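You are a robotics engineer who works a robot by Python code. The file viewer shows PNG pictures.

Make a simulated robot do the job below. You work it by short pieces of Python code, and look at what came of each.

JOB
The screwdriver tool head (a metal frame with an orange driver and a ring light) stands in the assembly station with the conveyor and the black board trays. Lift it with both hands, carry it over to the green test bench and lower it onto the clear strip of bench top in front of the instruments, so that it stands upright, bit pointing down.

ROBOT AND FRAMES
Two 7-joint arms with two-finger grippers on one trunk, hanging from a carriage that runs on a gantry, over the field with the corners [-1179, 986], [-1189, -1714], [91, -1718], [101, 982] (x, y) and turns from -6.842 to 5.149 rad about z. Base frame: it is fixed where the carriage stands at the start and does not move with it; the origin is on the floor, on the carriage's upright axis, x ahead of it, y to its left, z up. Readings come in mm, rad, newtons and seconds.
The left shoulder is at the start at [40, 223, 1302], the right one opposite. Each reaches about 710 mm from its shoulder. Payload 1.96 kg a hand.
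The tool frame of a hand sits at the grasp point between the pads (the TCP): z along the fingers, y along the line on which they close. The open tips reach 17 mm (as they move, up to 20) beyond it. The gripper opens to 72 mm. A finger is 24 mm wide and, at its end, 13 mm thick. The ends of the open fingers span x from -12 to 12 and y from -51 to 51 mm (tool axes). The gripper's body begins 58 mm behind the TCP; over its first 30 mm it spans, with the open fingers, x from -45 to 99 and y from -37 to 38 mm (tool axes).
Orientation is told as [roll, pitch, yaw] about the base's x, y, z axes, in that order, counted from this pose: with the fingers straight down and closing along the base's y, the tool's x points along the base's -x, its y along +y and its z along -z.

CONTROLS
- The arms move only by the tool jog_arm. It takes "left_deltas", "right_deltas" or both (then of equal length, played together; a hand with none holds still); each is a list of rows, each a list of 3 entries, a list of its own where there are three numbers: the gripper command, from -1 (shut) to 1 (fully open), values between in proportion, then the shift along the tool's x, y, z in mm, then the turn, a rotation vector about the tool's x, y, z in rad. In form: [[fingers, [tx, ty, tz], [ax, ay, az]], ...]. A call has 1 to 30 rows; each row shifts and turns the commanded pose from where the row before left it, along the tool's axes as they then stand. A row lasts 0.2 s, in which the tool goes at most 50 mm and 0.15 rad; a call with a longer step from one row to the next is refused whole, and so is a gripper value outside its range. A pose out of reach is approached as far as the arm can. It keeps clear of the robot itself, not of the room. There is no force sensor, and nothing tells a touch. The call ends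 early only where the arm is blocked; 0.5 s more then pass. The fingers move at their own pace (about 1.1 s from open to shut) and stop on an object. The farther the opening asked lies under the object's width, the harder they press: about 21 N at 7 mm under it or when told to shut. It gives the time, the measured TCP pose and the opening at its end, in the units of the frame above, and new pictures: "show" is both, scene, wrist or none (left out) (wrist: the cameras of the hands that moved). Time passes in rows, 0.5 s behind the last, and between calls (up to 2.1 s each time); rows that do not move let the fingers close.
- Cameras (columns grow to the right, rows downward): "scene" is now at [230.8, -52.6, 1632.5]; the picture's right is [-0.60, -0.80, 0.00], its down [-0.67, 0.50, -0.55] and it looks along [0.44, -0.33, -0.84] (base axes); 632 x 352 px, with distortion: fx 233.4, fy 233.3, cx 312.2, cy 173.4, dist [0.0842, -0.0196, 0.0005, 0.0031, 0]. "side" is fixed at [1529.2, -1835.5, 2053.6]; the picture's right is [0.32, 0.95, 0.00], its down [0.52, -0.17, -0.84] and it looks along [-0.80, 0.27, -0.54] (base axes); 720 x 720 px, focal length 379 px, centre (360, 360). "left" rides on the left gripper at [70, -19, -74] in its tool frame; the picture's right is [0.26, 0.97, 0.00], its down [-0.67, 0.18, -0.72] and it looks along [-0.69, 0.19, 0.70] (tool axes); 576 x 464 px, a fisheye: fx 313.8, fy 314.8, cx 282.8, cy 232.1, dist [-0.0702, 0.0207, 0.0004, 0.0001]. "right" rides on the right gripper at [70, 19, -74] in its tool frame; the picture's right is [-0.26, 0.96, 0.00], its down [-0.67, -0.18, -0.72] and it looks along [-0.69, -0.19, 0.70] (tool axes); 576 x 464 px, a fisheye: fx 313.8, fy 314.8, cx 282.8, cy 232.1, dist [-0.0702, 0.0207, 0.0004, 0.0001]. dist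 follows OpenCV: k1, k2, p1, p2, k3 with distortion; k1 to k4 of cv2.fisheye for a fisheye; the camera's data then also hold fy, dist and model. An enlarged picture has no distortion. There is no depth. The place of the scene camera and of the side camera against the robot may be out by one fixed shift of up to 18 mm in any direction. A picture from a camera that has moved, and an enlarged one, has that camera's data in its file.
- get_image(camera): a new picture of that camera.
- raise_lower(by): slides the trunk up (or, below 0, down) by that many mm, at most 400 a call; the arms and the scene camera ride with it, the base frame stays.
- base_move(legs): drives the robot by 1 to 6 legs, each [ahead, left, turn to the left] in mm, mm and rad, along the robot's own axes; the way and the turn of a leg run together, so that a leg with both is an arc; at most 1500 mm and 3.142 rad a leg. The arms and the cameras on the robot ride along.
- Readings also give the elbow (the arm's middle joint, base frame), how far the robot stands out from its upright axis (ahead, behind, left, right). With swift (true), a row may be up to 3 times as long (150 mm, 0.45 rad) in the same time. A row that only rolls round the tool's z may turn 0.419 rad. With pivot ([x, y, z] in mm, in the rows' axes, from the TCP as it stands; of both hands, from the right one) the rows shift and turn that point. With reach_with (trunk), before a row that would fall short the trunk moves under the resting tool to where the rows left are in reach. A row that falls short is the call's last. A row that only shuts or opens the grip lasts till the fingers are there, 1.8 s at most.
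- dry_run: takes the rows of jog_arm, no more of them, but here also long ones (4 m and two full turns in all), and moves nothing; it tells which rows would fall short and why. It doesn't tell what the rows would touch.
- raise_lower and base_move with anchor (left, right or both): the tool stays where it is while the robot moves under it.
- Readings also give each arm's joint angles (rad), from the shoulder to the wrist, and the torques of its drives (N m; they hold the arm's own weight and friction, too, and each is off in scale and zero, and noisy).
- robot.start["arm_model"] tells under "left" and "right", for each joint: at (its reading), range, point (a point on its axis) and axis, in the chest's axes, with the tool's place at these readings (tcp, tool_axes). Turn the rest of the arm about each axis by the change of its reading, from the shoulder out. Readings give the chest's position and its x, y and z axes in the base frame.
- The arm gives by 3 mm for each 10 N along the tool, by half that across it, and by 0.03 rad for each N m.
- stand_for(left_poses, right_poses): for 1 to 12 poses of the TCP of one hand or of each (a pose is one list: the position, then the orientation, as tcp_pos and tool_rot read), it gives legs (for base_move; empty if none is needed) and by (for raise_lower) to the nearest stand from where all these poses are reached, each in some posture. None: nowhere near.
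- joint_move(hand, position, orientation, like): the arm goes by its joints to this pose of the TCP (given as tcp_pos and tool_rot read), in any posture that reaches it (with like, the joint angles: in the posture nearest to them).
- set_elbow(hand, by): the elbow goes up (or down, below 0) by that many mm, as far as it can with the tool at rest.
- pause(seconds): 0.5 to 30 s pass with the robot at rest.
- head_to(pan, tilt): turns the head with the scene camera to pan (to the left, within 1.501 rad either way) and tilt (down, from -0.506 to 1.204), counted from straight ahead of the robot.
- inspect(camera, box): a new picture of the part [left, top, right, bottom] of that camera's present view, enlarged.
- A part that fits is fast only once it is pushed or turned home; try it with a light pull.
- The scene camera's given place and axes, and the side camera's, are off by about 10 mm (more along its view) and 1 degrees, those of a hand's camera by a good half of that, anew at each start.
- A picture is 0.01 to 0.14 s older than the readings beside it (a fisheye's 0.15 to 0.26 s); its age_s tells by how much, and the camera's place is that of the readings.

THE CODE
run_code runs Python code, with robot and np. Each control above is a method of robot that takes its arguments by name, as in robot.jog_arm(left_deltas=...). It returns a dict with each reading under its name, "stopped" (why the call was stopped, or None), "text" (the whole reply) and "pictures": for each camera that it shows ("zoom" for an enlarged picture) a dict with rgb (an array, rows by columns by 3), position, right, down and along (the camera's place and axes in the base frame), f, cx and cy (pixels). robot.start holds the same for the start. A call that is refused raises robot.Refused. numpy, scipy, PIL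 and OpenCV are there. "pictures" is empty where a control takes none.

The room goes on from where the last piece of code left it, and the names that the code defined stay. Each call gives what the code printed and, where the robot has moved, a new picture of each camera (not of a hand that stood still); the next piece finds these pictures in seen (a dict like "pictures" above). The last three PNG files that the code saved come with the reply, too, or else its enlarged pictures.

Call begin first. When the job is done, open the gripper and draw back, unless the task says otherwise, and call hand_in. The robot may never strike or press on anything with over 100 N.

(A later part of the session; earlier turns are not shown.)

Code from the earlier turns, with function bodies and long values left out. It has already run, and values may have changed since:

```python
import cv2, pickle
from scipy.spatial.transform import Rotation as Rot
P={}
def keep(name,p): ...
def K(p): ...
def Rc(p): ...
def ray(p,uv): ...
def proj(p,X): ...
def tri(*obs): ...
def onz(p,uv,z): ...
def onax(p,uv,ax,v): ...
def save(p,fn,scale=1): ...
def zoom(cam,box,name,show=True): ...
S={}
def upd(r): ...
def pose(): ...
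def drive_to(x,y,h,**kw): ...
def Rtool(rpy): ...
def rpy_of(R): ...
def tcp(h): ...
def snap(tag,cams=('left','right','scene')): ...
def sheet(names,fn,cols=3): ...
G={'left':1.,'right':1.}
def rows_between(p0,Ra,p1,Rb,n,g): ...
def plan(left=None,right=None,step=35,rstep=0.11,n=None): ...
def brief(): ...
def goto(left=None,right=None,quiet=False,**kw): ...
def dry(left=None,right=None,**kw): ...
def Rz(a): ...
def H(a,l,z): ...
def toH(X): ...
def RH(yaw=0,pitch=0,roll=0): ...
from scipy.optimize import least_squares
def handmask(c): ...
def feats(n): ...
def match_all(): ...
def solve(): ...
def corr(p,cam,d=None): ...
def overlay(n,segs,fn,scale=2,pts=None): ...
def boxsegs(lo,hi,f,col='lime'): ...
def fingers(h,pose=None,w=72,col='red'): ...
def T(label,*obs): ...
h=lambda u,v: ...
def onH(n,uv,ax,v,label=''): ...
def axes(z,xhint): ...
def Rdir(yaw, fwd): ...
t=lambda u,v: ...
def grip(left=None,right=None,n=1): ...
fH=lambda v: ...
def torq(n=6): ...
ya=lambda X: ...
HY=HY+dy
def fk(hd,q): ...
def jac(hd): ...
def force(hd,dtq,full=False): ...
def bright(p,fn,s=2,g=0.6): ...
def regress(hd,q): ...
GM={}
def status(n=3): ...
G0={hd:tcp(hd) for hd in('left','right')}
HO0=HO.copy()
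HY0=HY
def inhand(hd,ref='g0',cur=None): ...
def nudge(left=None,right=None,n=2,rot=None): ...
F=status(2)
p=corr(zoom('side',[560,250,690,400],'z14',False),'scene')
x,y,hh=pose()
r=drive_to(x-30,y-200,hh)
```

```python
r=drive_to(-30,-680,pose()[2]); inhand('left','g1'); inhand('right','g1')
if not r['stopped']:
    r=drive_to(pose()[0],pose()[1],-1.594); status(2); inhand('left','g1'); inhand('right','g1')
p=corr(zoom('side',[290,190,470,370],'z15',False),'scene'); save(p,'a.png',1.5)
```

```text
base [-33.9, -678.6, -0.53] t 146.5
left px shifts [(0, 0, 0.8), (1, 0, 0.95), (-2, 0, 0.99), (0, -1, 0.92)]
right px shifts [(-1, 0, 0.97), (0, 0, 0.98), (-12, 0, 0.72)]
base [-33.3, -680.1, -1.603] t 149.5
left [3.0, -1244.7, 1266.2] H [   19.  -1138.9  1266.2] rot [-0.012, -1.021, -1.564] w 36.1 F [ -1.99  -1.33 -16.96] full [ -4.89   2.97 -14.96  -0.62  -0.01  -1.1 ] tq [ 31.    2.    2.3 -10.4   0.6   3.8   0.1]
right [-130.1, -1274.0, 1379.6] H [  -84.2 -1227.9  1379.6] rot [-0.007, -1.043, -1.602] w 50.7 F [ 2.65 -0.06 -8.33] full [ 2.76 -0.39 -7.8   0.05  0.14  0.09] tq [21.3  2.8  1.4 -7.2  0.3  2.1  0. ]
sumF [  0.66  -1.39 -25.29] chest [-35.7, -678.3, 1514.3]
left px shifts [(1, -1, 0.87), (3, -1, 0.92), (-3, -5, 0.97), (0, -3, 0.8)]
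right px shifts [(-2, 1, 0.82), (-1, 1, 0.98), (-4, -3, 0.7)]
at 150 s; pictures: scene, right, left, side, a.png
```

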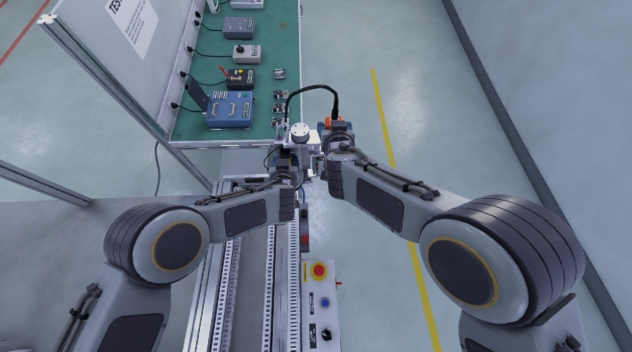

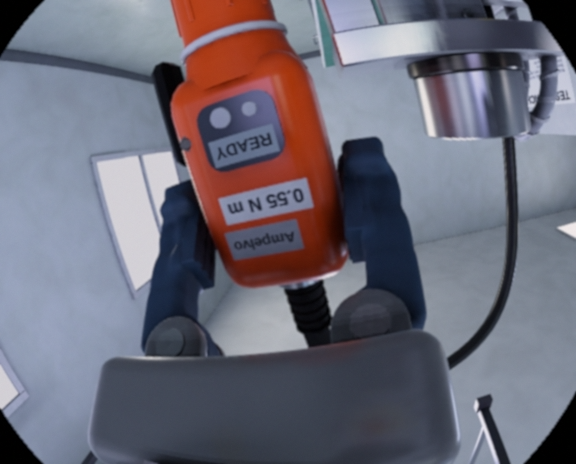

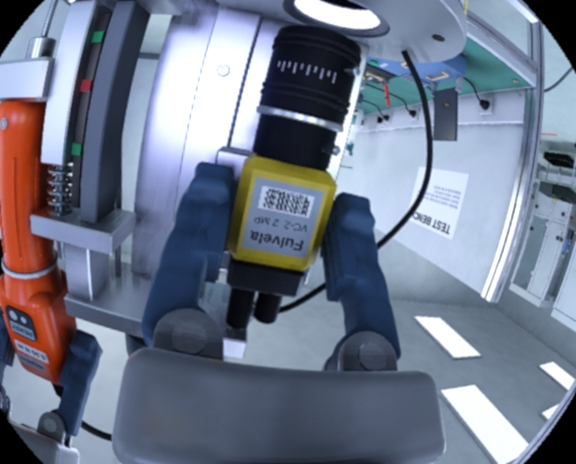

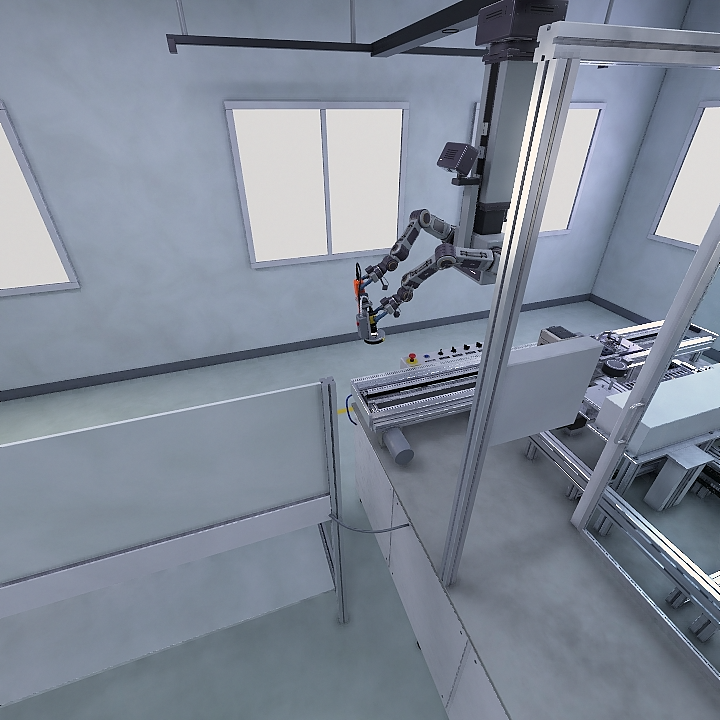

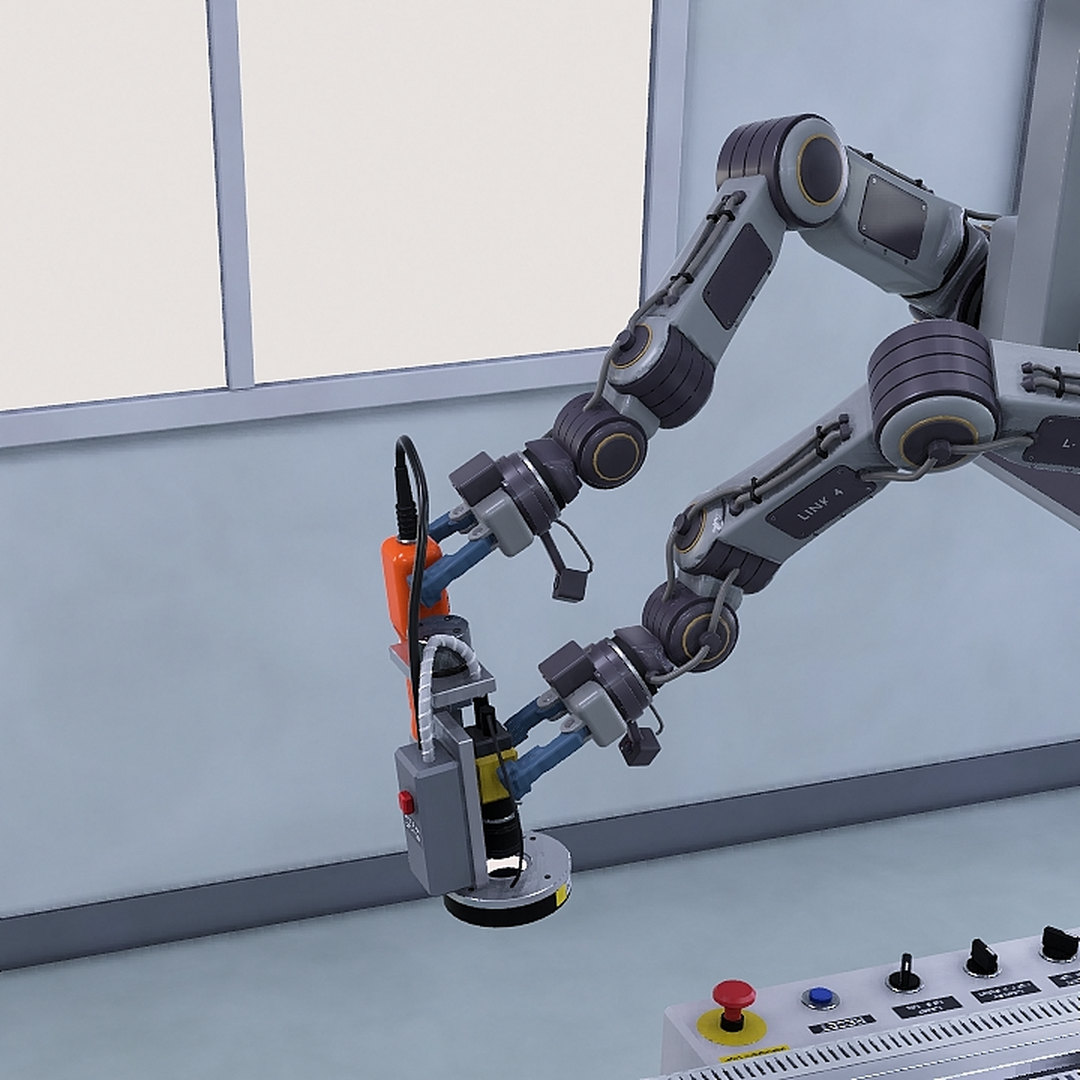

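```python
r=drive_to(84,-1706,pose()[2]); status(2); inhand('left','g1'); inhand('right','g1')
snap('k0')
for c in('left','right','scene'): corr(P['k0_'+c],c)
p=corr(zoom('scene',[210,60,400,260],'z16',False),'scene'); save(p,'a.png',2)
p=corr(zoom('scene',[260,105,360,200],'z17',False),'scene'); save(p,'b.png',2)
```

```text
base [82.9, -1692.1, -1.605] t 155.8
left [118.1, -2253.3, 1265.8] H [  599.4 -1971.7  1265.8] rot [-0.011, -1.014, -1.568] w 36.1 F [ -1.7    0.12 -17.24] full [ -0.47  -1.92 -19.15   0.32  -0.22   0.48] tq [31.8  2.3  2.5 -9.7  0.2  3.8  0.1]
right [-16.4, -2282.1, 1379.3] H [  494.7 -2061.   1379.3] rot [-0.008, -1.038, -1.613] w 50.7 F [ 0.18 -0.59 -7.33] full [ 4.16  2.76 -7.69 -0.38  0.41 -0.86] tq [21.3  3.4  1.  -6.9  0.1  2.3 -0.1]
sumF [ -1.52  -0.47 -24.57] chest [81.8, -1688.0, 1514.6]
left px shifts [(1, -1, 0.93), (3, -1, 0.91), (-4, -5, 0.97), (0, -3, 0.82)]
right px shifts [(-3, 1, 0.9), (-1, 1, 0.99), (-3, -2, 0.8)]
at 157 s; pictures: scene, right, left, side, a.png, b.png
```

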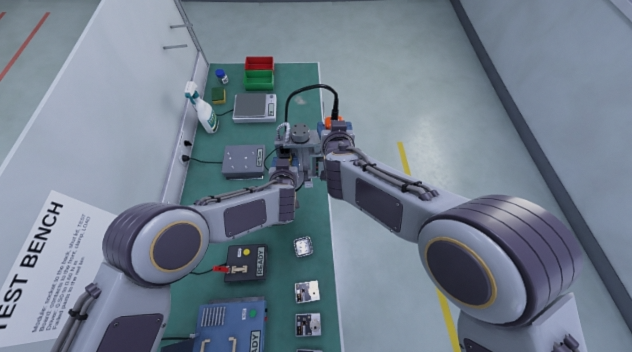

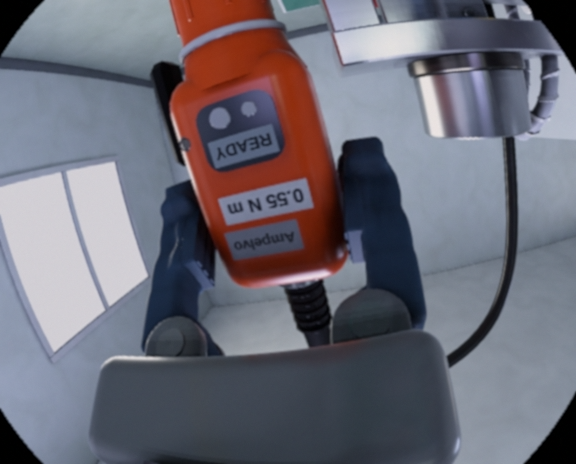

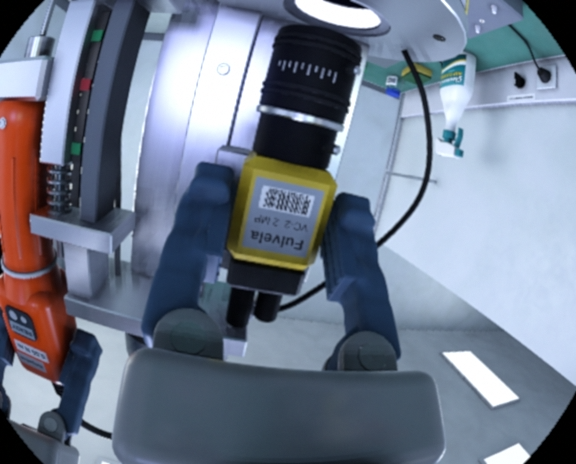

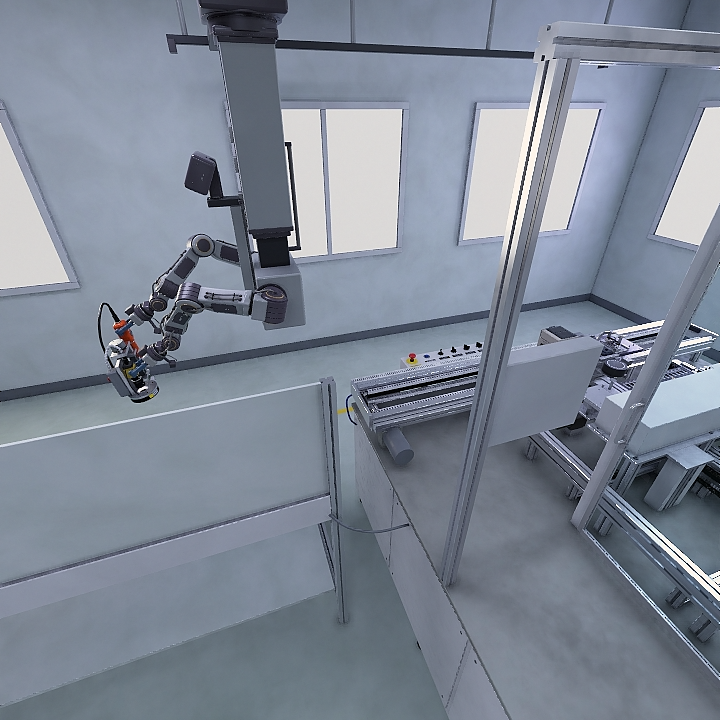

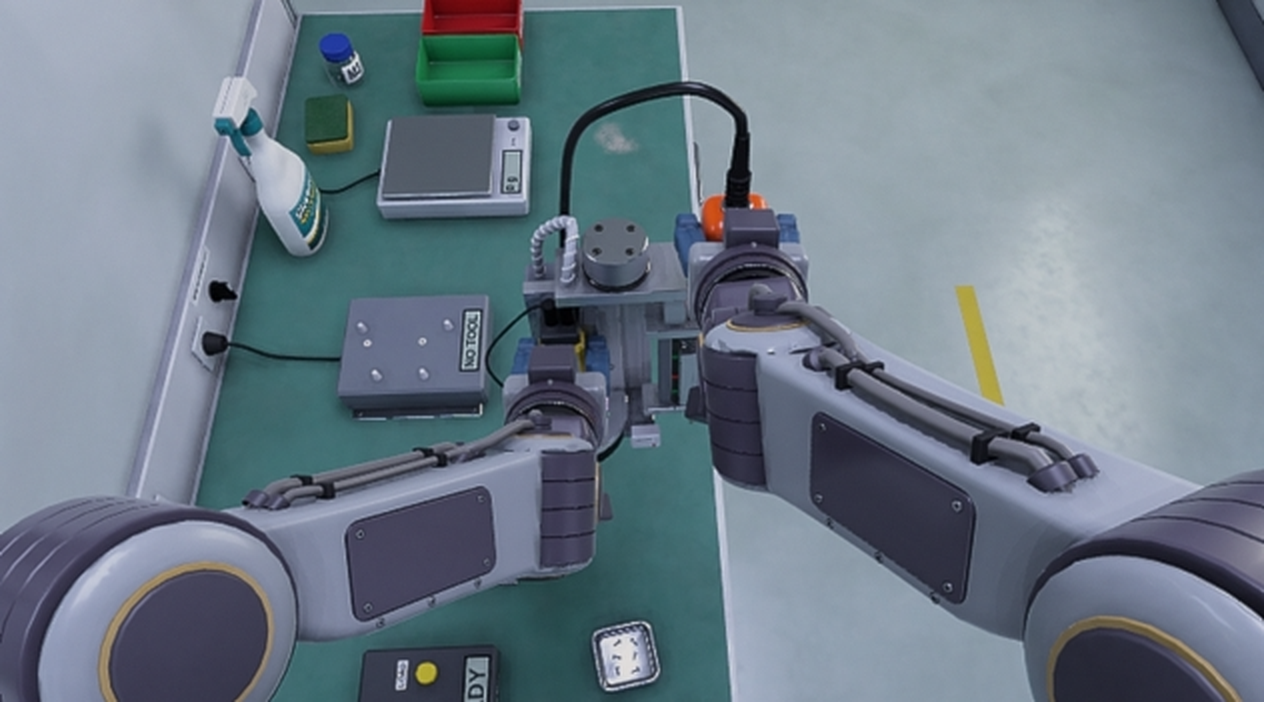

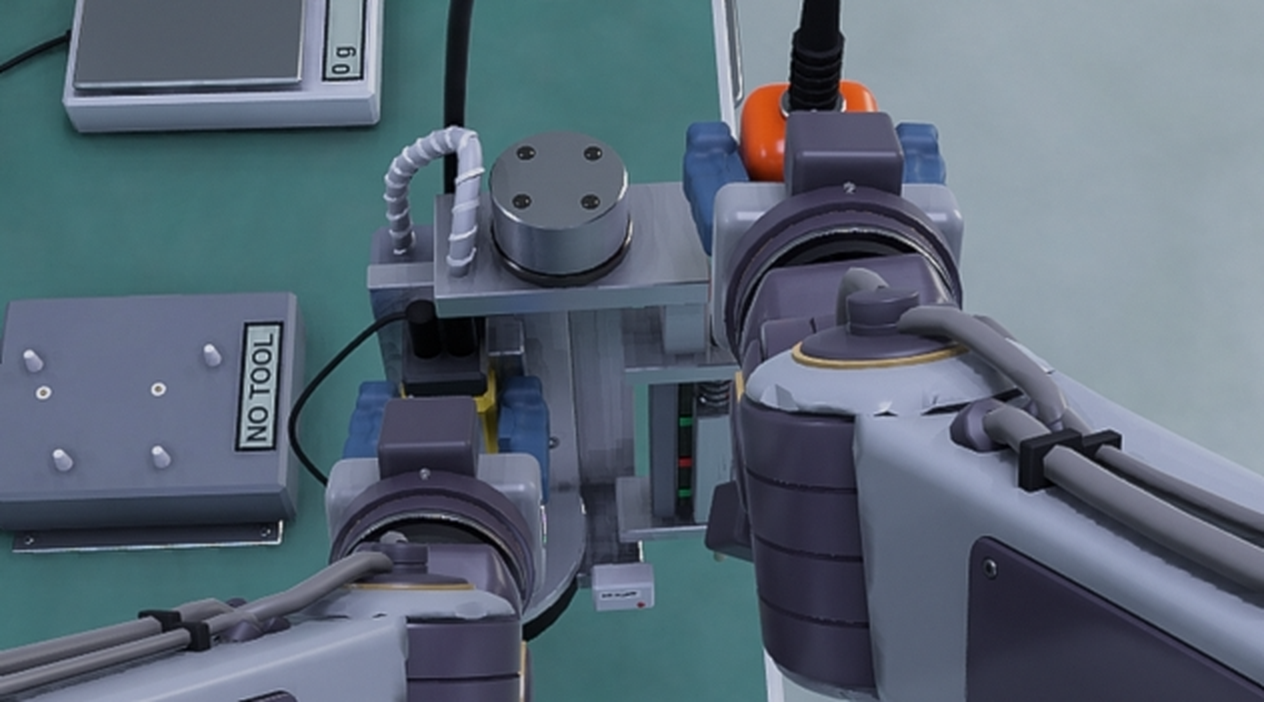

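```python
OB={'BL':(12.1,12.1,1148.7),'BR':(12.1,-12.1,1148.7),'FL':(-12.1,12.1,1148.7),'FR':(-12.1,-12.1,1148.7),'red':(-17,-43.6,1006.2),'pscrew':(0.4,12.4,992.3),'ringL':(-43.4,86.9,958.1),'ringR':(-50.8,25.4,958.3),
'dscrew':(-26.7,-86.3,1023.6),'btn':(-27.3,-89.3,1127.5),'btn2':(-27.7,-80.4,1127.5),'label':(-24.3,-84.9,1156.3),'bar':(-36.4,47.2,1036.7),'led':(-44.3,-25.8,937.3),'bit':(-8,-85,898.5),'pin':(-13.6,-61.6,924.8),'gland':(-9.2,-86.9,1194.3)}
OB={k:np.array(v)-[0,0,930] for k,v in OB.items()}
def pnp(obs,x0=None):
    if x0 is None: x0=np.r_[tcp('left')[0]+Rz(pose()[2])@[35,-47,-123],0,0,pose()[2]]
    def f(x):
        R=Rz(x[5])@Rot.from_euler('xy',x[3:5]).as_matrix(); o=[]
        for n,k,uv in obs:
            O,d=ray(n,uv); X=x[:3]+R@OB[k]-O; o.append(X-d*(X@d))
        return np.ravel(o)
    s=least_squares(f,x0); x=s.x; R=Rz(x[5])@Rot.from_euler('xy',x[3:5]).as_matrix()
    print('origin',x[:3].round(1),'roll(right side down+),pitch(top forward+) deg',np.degrees(x[3:5]).round(1),'yaw',round(x[5],3),'res',np.linalg.norm(f(x).reshape(-1,3),axis=1).round(1))
    print(' bit',(x[:3]+R@OB['bit']).round(1),'pin',(x[:3]+R@OB['pin']).round(1),'ring c',(x[:3]+R@[-18,50,0]).round(1),'ring far',(x[:3]+R@[-18,104,0]).round(1))
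    return x,R
pnp([('g0_left','red',(94,91)),('g0_left','pscrew',(226,80)),('g0_left','ringL',(431,39)),('g0_left','dscrew',(15,124)),('g0_left','bar',(284,204)),('g0_right','btn',(226,117)),('g0_right','btn2',(254,108)),('g0_right','label',(266,200))],np.r_[HO0[:2],930,0,0,HY0])
obs=[('k0_left','red',(86,84)),('k0_left','pscrew',(223,69)),('k0_left','ringL',(439,38)),('k0_left','dscrew',(2,122)),('k0_left','bar',(286,200)),('k0_right','btn',(220,117)),('k0_right','btn2',(249,109)),('k0_right','label',(265,198))]
pnp(obs)
obs+=[('z17',k,h(*uv)) for k,uv in dict(BL=(526,153),BR=(593,153),FL=(521,201),FR=(590,201),led=(641,604)).items()]
X0,RO=pnp(obs)
for uv in [(678,10),(688,170),(712,470),(722,600),(729,700)]: print('green edge',onz('z16',h(*uv),849).round())
for uv in [(682,10),(694,170),(719,470),(730,600),(737,700)]: print('outer edge',onz('z16',h(*uv),849).round())
print('dish',onz('z16',h(626,622),865).round(),'fixture',onz('z16',h(483,414),849).round())
T('dish',('z16',h(626,657)),('bl2',t(305,364)),('br2',t(234,604)))
T('stain2',('z16',h(615,137)),('c0_left',(229,276)),('c5_right',(56,204)))
T('yellow',('z16',h(426,672)),('bl2',t(575,440)),('br2',t(478,529)))
```

```text
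origin [ 529.9 -231.1  930.7] roll(right side down+),pitch(top forward+) deg [0.4 0.7] yaw -0.46 res [0.7 1.4 0.5 0.5 0.5 0.8 0.5 0.3]
 bit [ 484.7 -303.4  898.8] pin [ 490.3 -280.2  925.3] ring c [ 535.9 -178.3  931.3] ring far [ 559.9 -129.9  931.6]
origin [   69.1 -2271.2  1139.4] roll(right side down+),pitch(top forward+) deg [-0.8  7.8] yaw -1.625 res [0.3 1.2 0.2 0.2 0.6 0.9 1.1 0.3]
 bit [  -15.6 -2254.6  1110.4] pin [    8.3 -2253.9  1136.9] ring c [  120.  -2256.   1141.2] ring far [  173.9 -2258.8  1140.5]
origin [   69.9 -2267.7  1139.3] roll(right side down+),pitch(top forward+) deg [-1.6  7.2] yaw -1.635 res [0.5 0.5 4.  2.5 3.  2.2 2.9 2.9 2.  2.1 2.4 2.4 4.4]
 bit [  -15.1 -2250.6  1111.4] pin [    9.2 -2249.8  1137.5] ring c [  120.9 -2252.9  1140.2] ring far [  174.8 -2256.2  1138.7]
green edge [  -41. -3192.   849.]
green edge [  -35. -2821.   849.]
green edge [  -35. -2313.   849.]
green edge [  -34. -2145.   849.]
green edge [  -33. -2030.   849.]
outer edge [  -48. -3192.   849.]
outer edge [  -45. -2821.   849.]
outer edge [  -44. -2313.   849.]
outer edge [  -44. -2144.   849.]
outer edge [  -42. -2030.   849.]
dish [   82. -2120.   865.] fixture [  265. -2406.   849.]
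dish [   83.4 -2083.5   862.9] H [  488.2 -1838.8   862.9] res [2.8 2.  1.2]
stain2 [   72.3 -2884.9   857.3] H [  859.1 -2549.3   857.3] res [ 5.5  5.3 10.5]
yellow [  303.4 -2071.3   892.9] H [  676.  -1723.5   892.9] res [2.2 0.8 1.5]
at 157 s; pictures: none, as the robot has not moved
```

```python
def rigid(w=(0,0,0),c=None,d=(0,0,0),n=6,extra={}):
    Q=Rot.from_rotvec(w).as_matrix(); c=tcp('right')[0] if c is None else np.array(c); a={}
    for hd in('left','right'):
        p,R=tcp(hd); a[hd+'_deltas']=rows_between(p,R,c+Q@(p-c)+np.array(d)+np.array(extra.get(hd,(0,0,0))),Q@R,n,G[hd])
    return upd(robot.jog_arm(**a))
TRK={'left':{'red':(86,84),'pscrew':(223,69),'ringL':(439,38),'bar':(286,200)},'right':{'btn':(220,117),'btn2':(249,109),'label':(265,198)}}
TREF='k0'
def track(tag):
    snap(tag)
    for c in('left','right','scene'): corr(P[tag+'_'+c],c)
    obs=[]
    for hd in TRK:
        a=P[TREF+'_'+hd]['rgb']; b=P[tag+'_'+hd]['rgb']
        for k,(u,v) in TRK[hd].items():
            r_={'bar':22,'label':26}.get(k,11); m_=18
            x0=max(u-r_-m_,0);y0=max(v-r_-m_,0)
            m=cv2.matchTemplate(b[y0:v+r_+m_,x0:u+r_+m_],a[v-r_:v+r_,u-r_:u+r_],cv2.TM_CCOEFF_NORMED); _,s,_,l=cv2.minMaxLoc(m)
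            uv=(l[0]+x0+r_,l[1]+y0+r_); print(k,uv,round(s,2),end='; ')
            if s>0.55: obs.append((tag+'_'+hd,k,uv))
    print(); return pnp(obs)
r=upd(robot.raise_lower(by=-243)); status(2); X1,R1=track('k1')
lft=Rz(pose()[2])@[0,1,0]; fw=Rz(pose()[2])@[1,0,0]
rigid(w=-lft*(X1[4]-0.005)-fw*X1[3],n=10); status(2); X1,R1=track('k2')
```

```text
left [117.4, -2253.6, 1022.8] H [  598.9 -1972.3  1022.8] rot [-0.013, -1.017, -1.562] w 36.1 F [ -1.71  -0.97 -16.73] full [ -2.82   0.22 -16.86  -0.19  -0.19  -0.26] tq [ 31.2   2.4   2.3 -10.    0.5   3.8   0. ]
right [-16.7, -2281.7, 1136.8] H [  494.2 -2060.7  1136.8] rot [-0.009, -1.038, -1.618] w 50.7 F [ 2.03 -0.4  -8.09] full [ 3.08  0.65 -8.27 -0.07  0.09 -0.33] tq [21.5  2.9  1.2 -7.1  0.2  2.1 -0.1]
sumF [  0.32  -1.37 -24.82] chest [81.2, -1687.0, 1272.5]
red (85, 83) 0.94; pscrew (223, 68) 0.93; ringL (439, 38) 0.98; bar (286, 200) 0.83; btn (220, 117) 0.99; btn2 (249, 109) 0.99; label (265, 198) 1.0; 
origin [   68.3 -2268.6   897. ] roll(right side down+),pitch(top forward+) deg [-1.2  8.9] yaw -1.641 res [0.6 1.3 0.3 0.2 0.7 0.9 0.2]
 bit [  -16.2 -2250.1   868.9] pin [    7.8 -2250.2   895.2] ring c [  119.4 -2254.2   898.7] ring far [  173.3 -2257.8   897.6]
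left [118.7, -2269.6, 1021.9] H [  607.6 -1985.8  1021.9] rot [0.019, -1.166, -1.594] w 36.1 F [ -2.46  -0.41 -16.86] full [ -1.61  -1.28 -18.86   0.1   -0.34   0.23] tq [ 32.4   2.2   1.6 -10.4   0.4   4.1   0.1]
right [-16.2, -2281.9, 1137.6] H [  494.8 -2060.7  1137.6] rot [0.04, -1.185, -1.665] w 50.7 F [ 4.   -0.54 -8.52] full [ 6.19  2.76 -8.74 -0.24  0.16 -1.01] tq [21.2  3.   1.2 -6.3  0.3  2.4 -0.1]
sumF [  1.54  -0.95 -25.38] chest [81.2, -1687.0, 1272.5]
red (84, 82) 0.94; pscrew (223, 65) 0.7; ringL (441, 37) 0.99; bar (287, 198) 0.87; btn (219, 117) 0.97; btn2 (248, 110) 0.89; label (265, 198) 0.95; 
origin [   71.7 -2302.4   898.5] roll(right side down+),pitch(top forward+) deg [0.4 1.1] yaw -1.649 res [0.3 1.2 0.2 0.4 0.6 1.1 0.5]
 bit [  -12.2 -2287.2   866.6] pin [   11.4 -2284.    893.1] ring c [  122.9 -2288.4   899.1] ring far [  176.7 -2292.6   899.5]
at 165 s; pictures: scene, right, left, side
```

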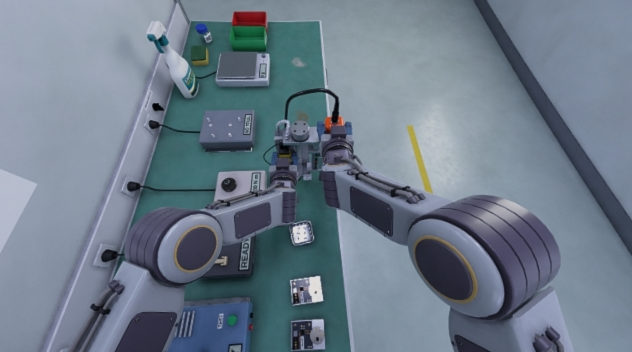

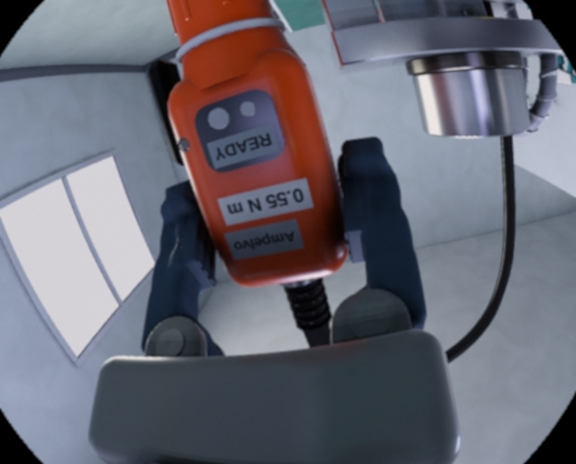

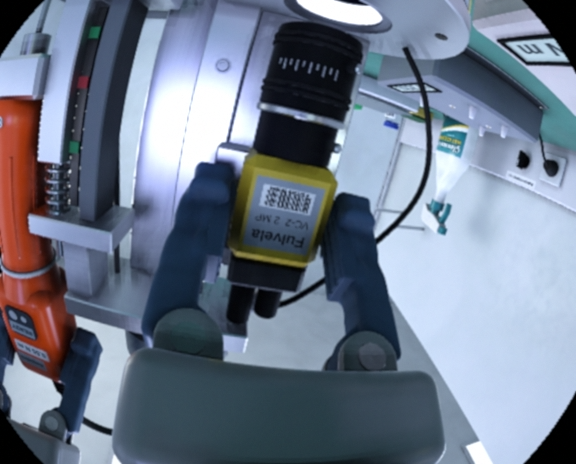

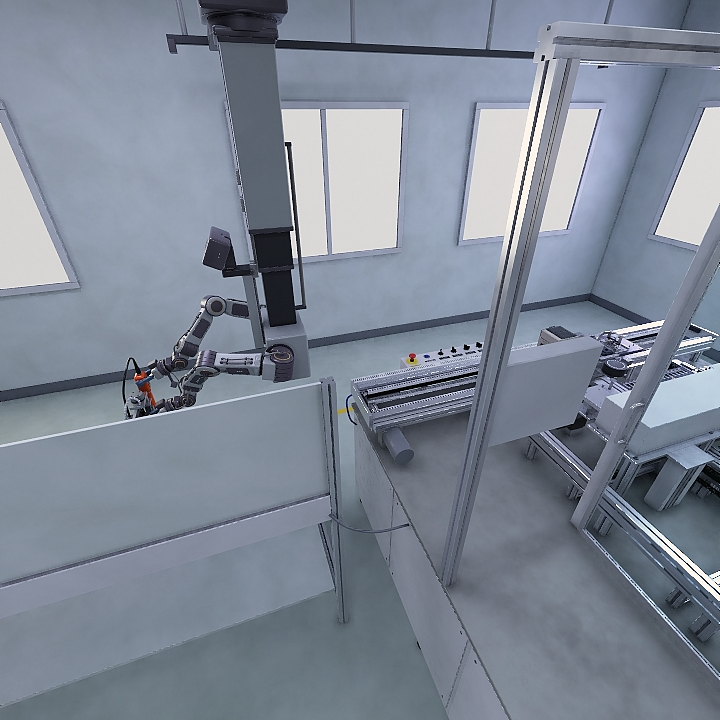

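```python
def load(n=2):
    t_=torq(n); F=[force(hd,t_[i]-regress(hd,S[hd+'_joint angles'])@GM[hd])[0] for i,hd in enumerate(('left','right'))]
    print('z',S['left_tcp_pos'][2],S['right_tcp_pos'][2],'FL',F[0],'FR',F[1],'sum',(F[0]+F[1]).round(1),'w',S['left_width'],S['right_width']); return F
for dz in (-9,-4,-3,-3,-3,-3):
    nudge([0,0,dz],[0,0,dz],n=3 if dz<-5 else 2); F=load()
    if (F[0]+F[1])[2]>-20.5: break
X1,R1=track('k3')
p=corr(zoom('scene',[260,105,360,215],'z18',False),'scene'); save(p,'b.png',2)
```

```text
z 1013.5 1126.9 FL [ -3.9   -1.02 -14.54] FR [ 2.55 -0.22 -9.22] sum [ -1.4  -1.2 -23.8] w 36.1 50.7
z 1008.0 1123.2 FL [ -2.13  -3.05 -15.21] FR [ 2.65  1.22 -9.67] sum [  0.5  -1.8 -24.9] w 36.1 50.9
z 1004.1 1119.2 FL [ -3.86  -0.24 -16.67] FR [ 4.14 -0.37 -8.25] sum [  0.3  -0.6 -24.9] w 36.1 50.4
z 1004.8 1117.5 FL [ -2.23  -2.27 -13.31] FR [ 1.47  1.03 -3.92] sum [ -0.8  -1.2 -17.2] w 36.1 50.4
red (80, 80) 0.91; pscrew (221, 61) 0.75; ringL (443, 35) 0.98; bar (289, 195) 0.81; btn (218, 118) 0.92; btn2 (248, 111) 0.76; label (265, 197) 0.97; 
origin [   71.  -2298.2   878.7] roll(right side down+),pitch(top forward+) deg [-0.3  2.7] yaw -1.683 res [0.3 1.3 0.1 0.9 1.  1.7 0.4]
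 bit [  -12.6 -2279.3   848.1] pin [   11.3 -2277.6   874.5] ring c [  122.7 -2285.9   879.3] ring far [  176.3 -2291.9   879. ]
at 172 s; pictures: scene, right, left, side, b.png
```

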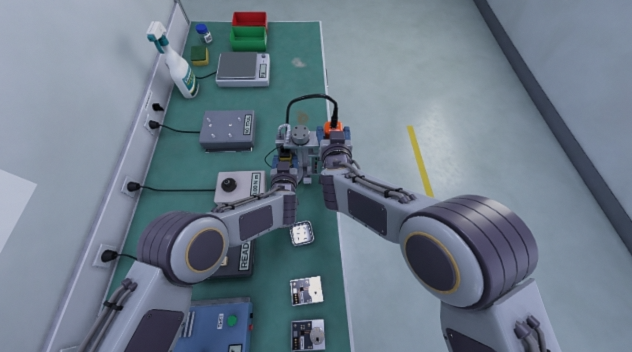

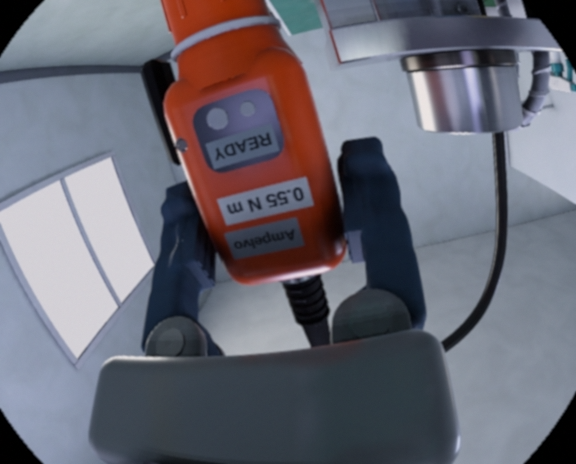

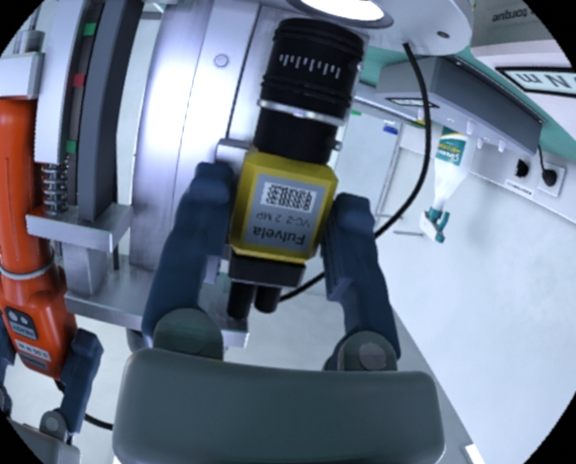

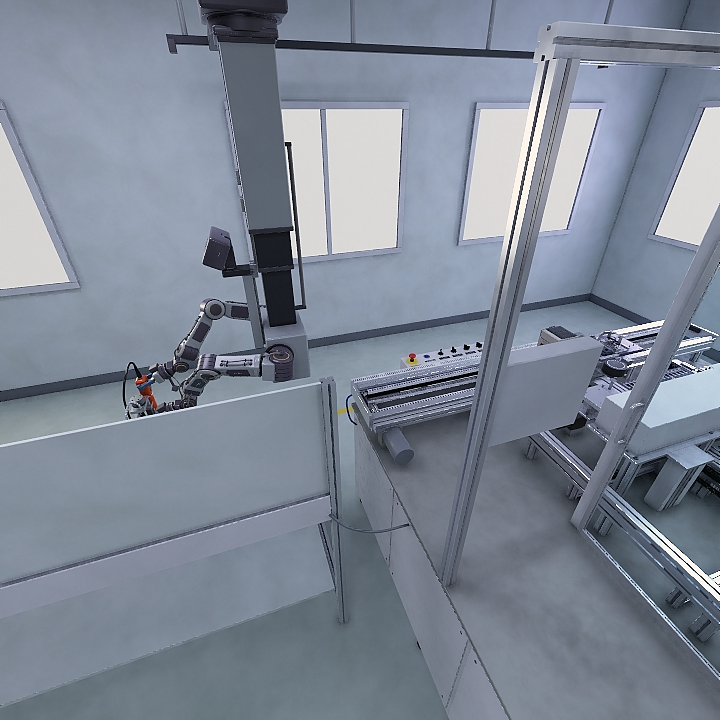

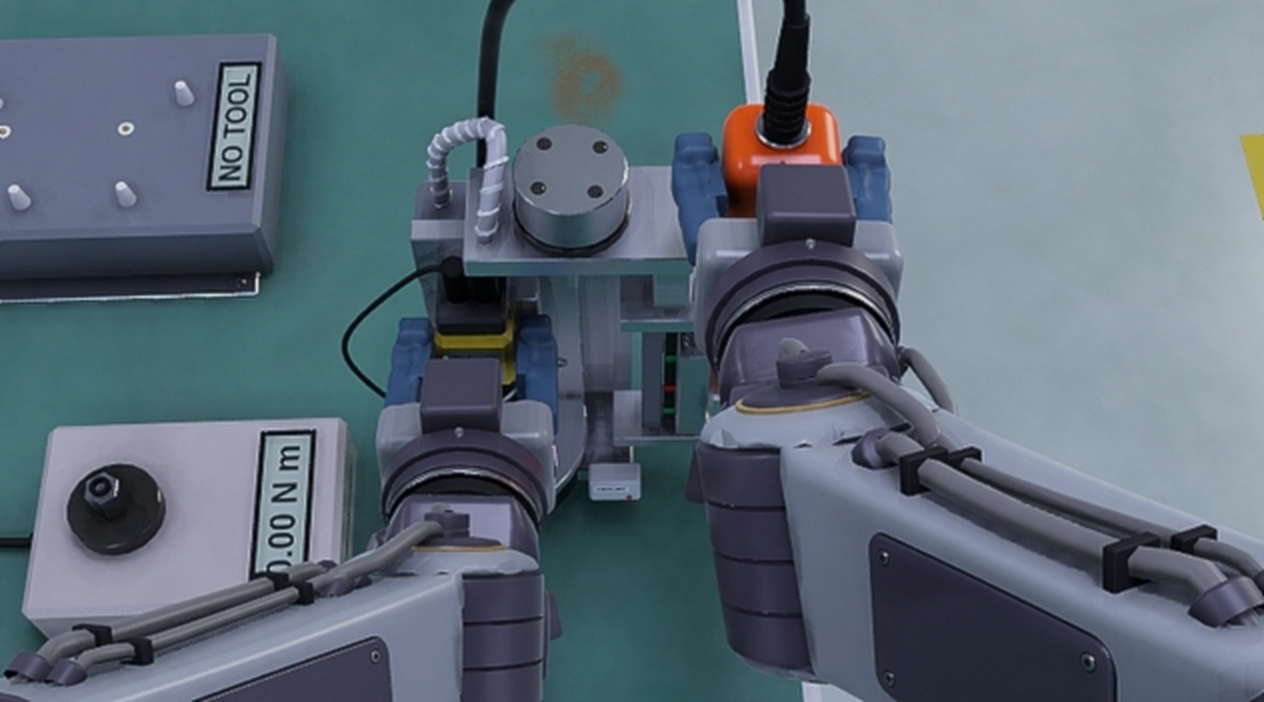

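```python
def geom(X,R):
    bit=X[:3]+R@OB['bit']; rc=X[:3]+R@[-18,50,0]; u=rc-bit; u[2]=0; u/=np.linalg.norm(u); return bit,u,np.cross(u,[0,0,1.])
bit,u,f_=geom(X1,R1); print(bit,u,f_)
w=(Rot.from_rotvec(-f_*np.radians(7.8))*Rot.from_rotvec(-u*np.radians(1.7))).as_rotvec()
rigid(w=w,c=bit,n=14); load(); X1,R1=track('k4')
```

```text
[  -12.632 -2279.344   848.132] [ 0.999 -0.049  0.   ] [-0.049 -0.999  0.   ]
z 985.2 1115.7 FL [ -0.94  -3.85 -13.79] FR [ 1.22  1.68 -3.41] sum [  0.3  -2.2 -17.2] w 36.1 50.4
red (79, 79) 0.89; pscrew (221, 59) 0.7; ringL (443, 34) 0.97; bar (289, 195) 0.91; btn (218, 117) 0.89; btn2 (248, 110) 0.54; label (265, 196) 0.97; 
origin [   73.3 -2297.4   866.8] roll(right side down+),pitch(top forward+) deg [-7.9  1.5] yaw -1.704 res [0.6 0.8 0.4 0.4 0.5 0.7]
 bit [  -13.3 -2277.2   847.4] pin [   13.9 -2275.8   870.4] ring c [  124.8 -2286.    860.4] ring far [  177.8 -2292.9   853. ]
at 177 s; pictures: scene, right, left, side
```

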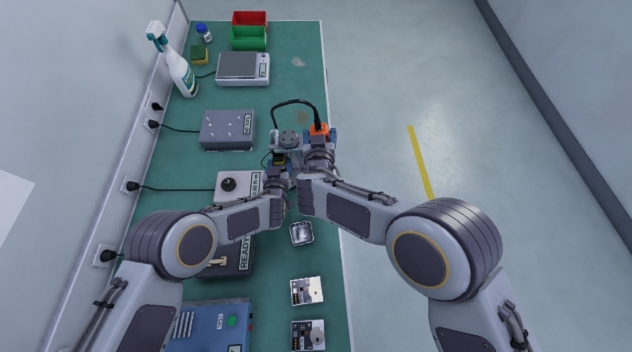

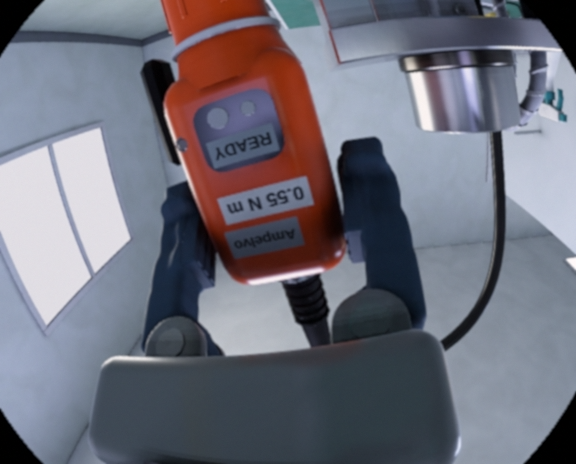

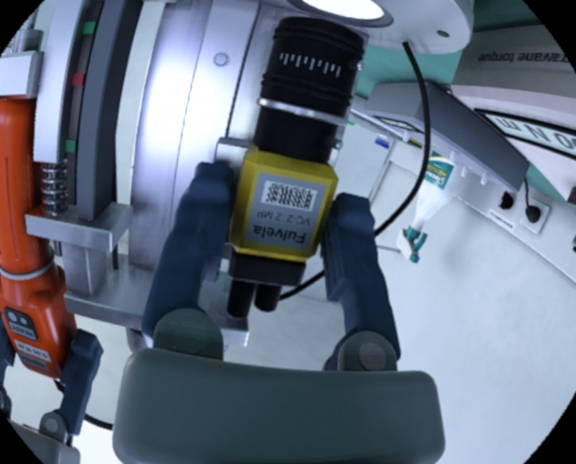

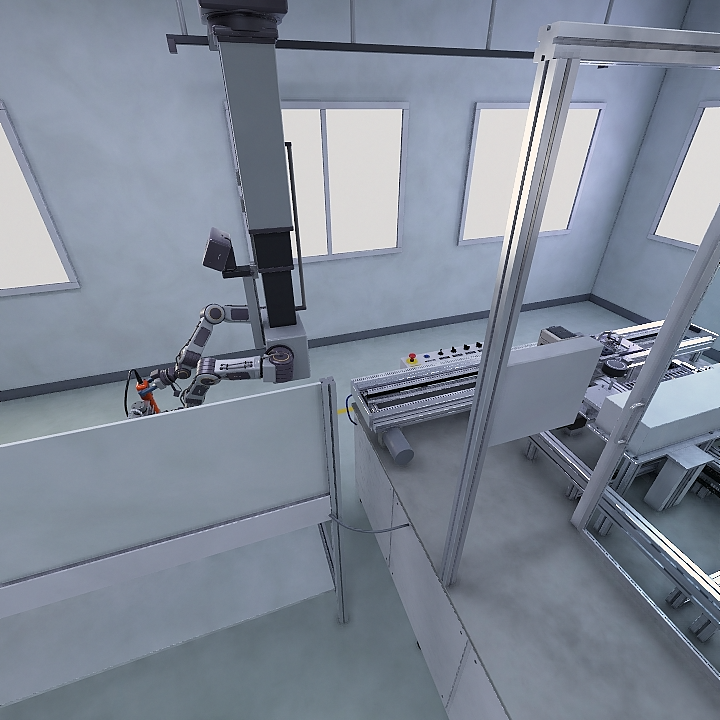

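```python
for k in range(4):
    bit,u,f_=geom(X1,R1)
    rigid(w=-f_*np.radians(0.8),c=bit,d=[0,0,-0.5],n=3); F=load()
    if F[0][2]>-6: break
X1,R1=track('k5'); status(3)
p=corr(zoom('scene',[250,105,350,215],'z19',False),'scene'); save(p,'b.png',2)
```

```text
z 982.1 1115.2 FL [-1.7  -3.35 -9.65] FR [-0.66  1.75 -4.86] sum [ -2.4  -1.6 -14.5] w 36.1 50.0
z 979.8 1114.2 FL [-0.23 -3.4  -8.95] FR [ 0.31  2.45 -4.02] sum [  0.1  -0.9 -13. ] w 36.1 50.0
z 979.2 1114.8 FL [-4.68 -2.95  0.88] FR [ 1.43 -1.43  3.25] sum [-3.2 -4.4  4.1] w 36.1 50.0
red (80, 77) 0.86; pscrew (222, 58) 0.74; ringL (445, 34) 0.93; bar (289, 194) 0.94; btn (218, 117) 0.88; btn2 (248, 109) 0.62; label (265, 196) 0.98; 
origin [   73.4 -2298.3   864.7] roll(right side down+),pitch(top forward+) deg [-10.   1.] yaw -1.702 res [1.1 1.5 0.2 0.6 1.1 1.5 0.3]
 bit [  -13.9 -2278.5   848.6] pin [   14.2 -2276.9   870.5] ring c [  124.6 -2286.8   856.3] ring far [  177.4 -2293.5   847. ]
left [143.9, -2267.9, 979.2] H [  629.  -1972.3   979.2] rot [-0.425, -1.163, -1.188] w 36.1 F [-4.62 -1.95  0.73] full [-3.46 -2.75 -1.03  0.1  -0.25  0.1 ] tq [23.4  2.3  0.1 -6.1  0.2  1.5  0.2]
right [31.1, -2279.3, 1114.8] H [  535.2 -2035.9  1114.8] rot [-0.434, -1.189, -1.212] w 50.0 F [ 0.87 -2.68  3.21] full [ 6.03  4.1   0.78 -0.67 -0.07 -1.85] tq [15.9  1.3  2.5 -2.4 -0.6  0.7  0. ]
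sumF [-3.75 -4.63  3.94] chest [81.8, -1689.5, 1271.5]
at 184 s; pictures: scene, right, left, side, b.png
```

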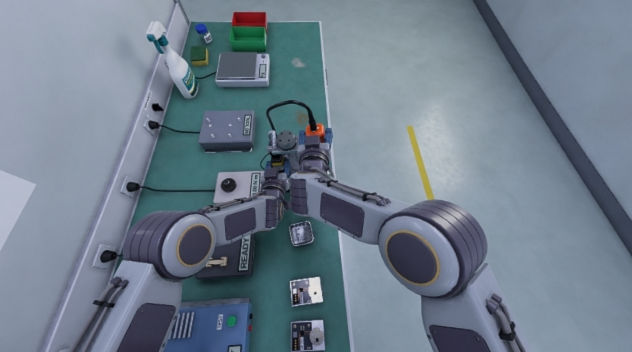

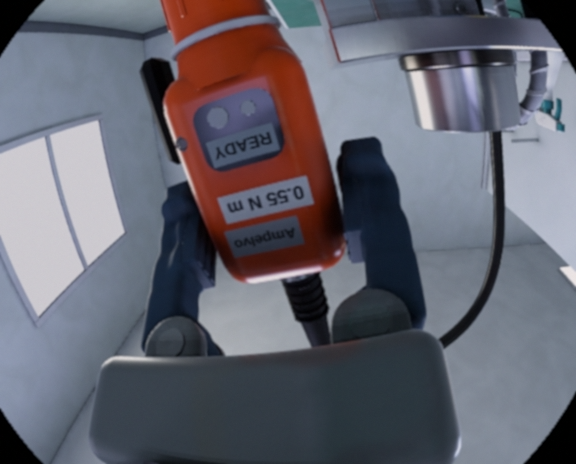

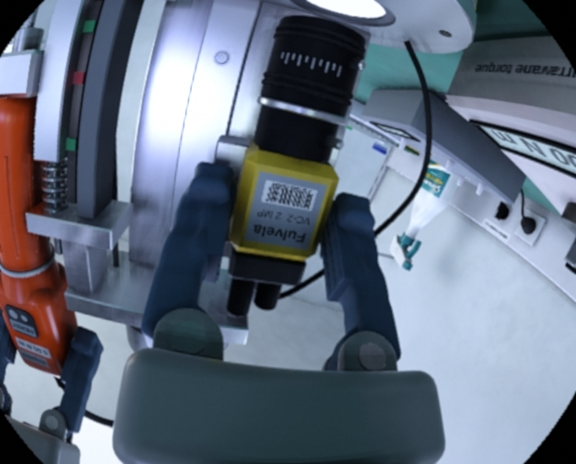

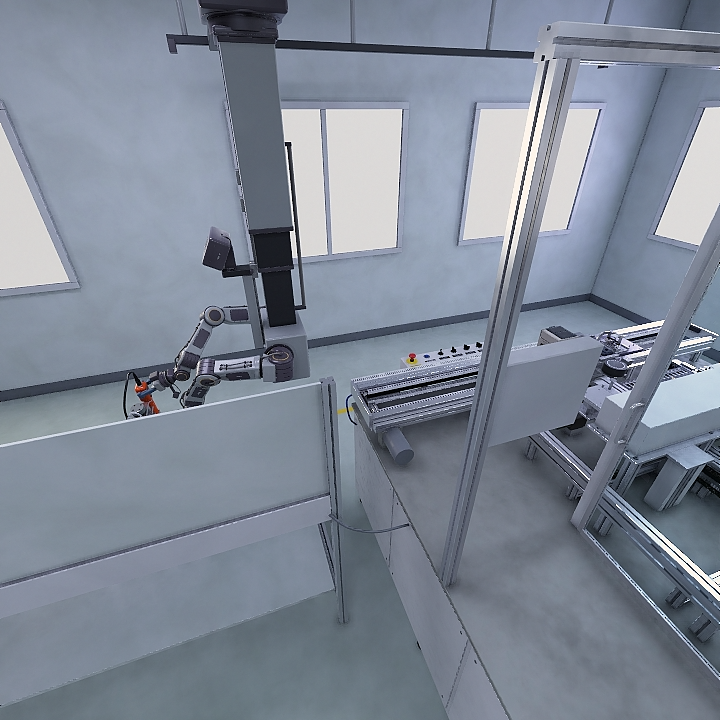

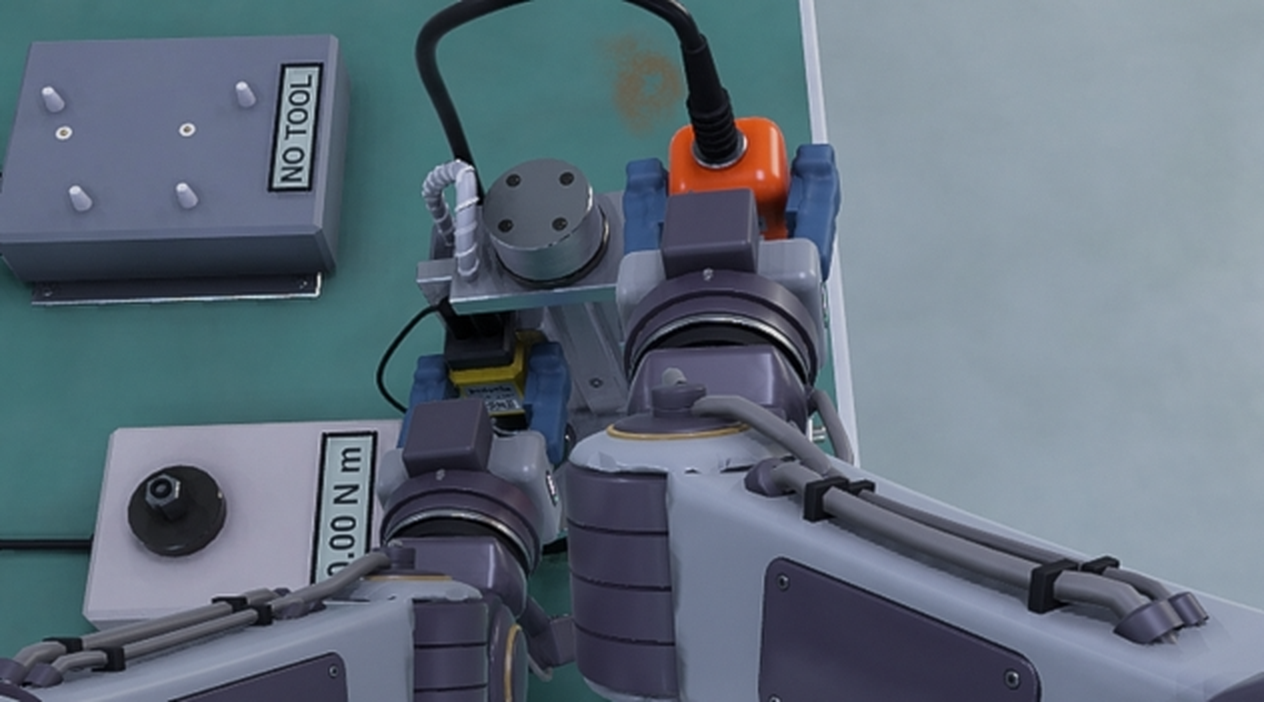

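```python
Xg,Rg_=pnp([('g0_left','red',(94,91)),('g0_left','pscrew',(226,80)),('g0_left','ringL',(431,39)),('g0_left','bar',(284,204)),('g0_right','btn',(226,117)),('g0_right','btn2',(254,108)),('g0_right','label',(266,200))],np.r_[HO0[:2],930,0,0,HY0])
REL={hd:(Rg_.T@(G0[hd][0]-Xg[:3]),Rg_.T@G0[hd][1]) for hd in G0}
for hd in G0:
    p,R=tcp(hd); print(hd,'then',REL[hd][0].round(1),'now',(R1.T@(p-X1[:3])).round(1),'rot diff (obj axes, deg)',np.degrees(Rot.from_matrix(R1.T@R@REL[hd][1].T).as_rotvec()).round(1))
def ideal(hd,X,R,off=(0,0,0)): return X[:3]+R@(REL[hd][0]+off),R@REL[hd][1]
nudge(right=[0,0,0.7]); 
grip(left=0.35,n=2); status(3); X2,R2=track('k6')
```

```text
origin [ 529.2 -231.   930.7] roll(right side down+),pitch(top forward+) deg [0.3 0.9] yaw -0.47 res [0.3 1.4 0.5 0.2 0.8 0.5 0.1]
 bit [ 483.2 -302.8  898.8] pin [ 489.1 -279.7  925.3] ring c [ 535.8 -178.3  931.2] ring far [ 560.2 -130.1  931.5]
left then [-35.1  45.6 122.2] now [-41.3  45.1 123.5] rot diff (obj axes, deg) [ 0.9 -9.8  7.7]
right then [-17.5 -88.4 237.5] now [-17.7 -87.2 238.3] rot diff (obj axes, deg) [  1.2 -10.9   5.7]
widths 48.3 49.3
left [144.8, -2269.3, 976.1] H [  630.5 -1973.1   976.1] rot [-0.43, -1.164, -1.172] w 48.3 F [-1.78  0.16  1.44] full [-2.33  1.53  1.71 -0.17 -0.03 -0.43] tq [21.7  0.8  1.2 -5.1 -0.1  1.2  0.1]
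right [31.3, -2279.0, 1114.9] H [  535.2 -2035.6  1114.9] rot [-0.436, -1.19, -1.208] w 49.3 F [ 1.88 -2.28  1.08] full [ 2.17 -1.98  0.97 -0.04  0.   -0.07] tq [16.4  0.8  3.  -3.5 -0.4  0.9  0. ]
sumF [ 0.1  -2.12  2.52] chest [82.1, -1689.7, 1271.5]
red (74, 84) 0.87; pscrew (216, 63) 0.77; ringL (442, 40) 0.92; bar (283, 201) 0.89; btn (218, 117) 0.88; btn2 (248, 108) 0.7; label (265, 195) 0.98; 
origin [   73.2 -2296.3   863.4] roll(right side down+),pitch(top forward+) deg [-10.3   2.3] yaw -1.717 res [0.7 0.9 0.1 0.4 0.5 0.5 0.6]
 bit [  -13.9 -2274.8   847.9] pin [   14.2 -2274.2   869.8] ring c [  124.5 -2285.3   855.2] ring far [  177.1 -2292.7   845.5]
at 187 s; pictures: scene, left, side
```

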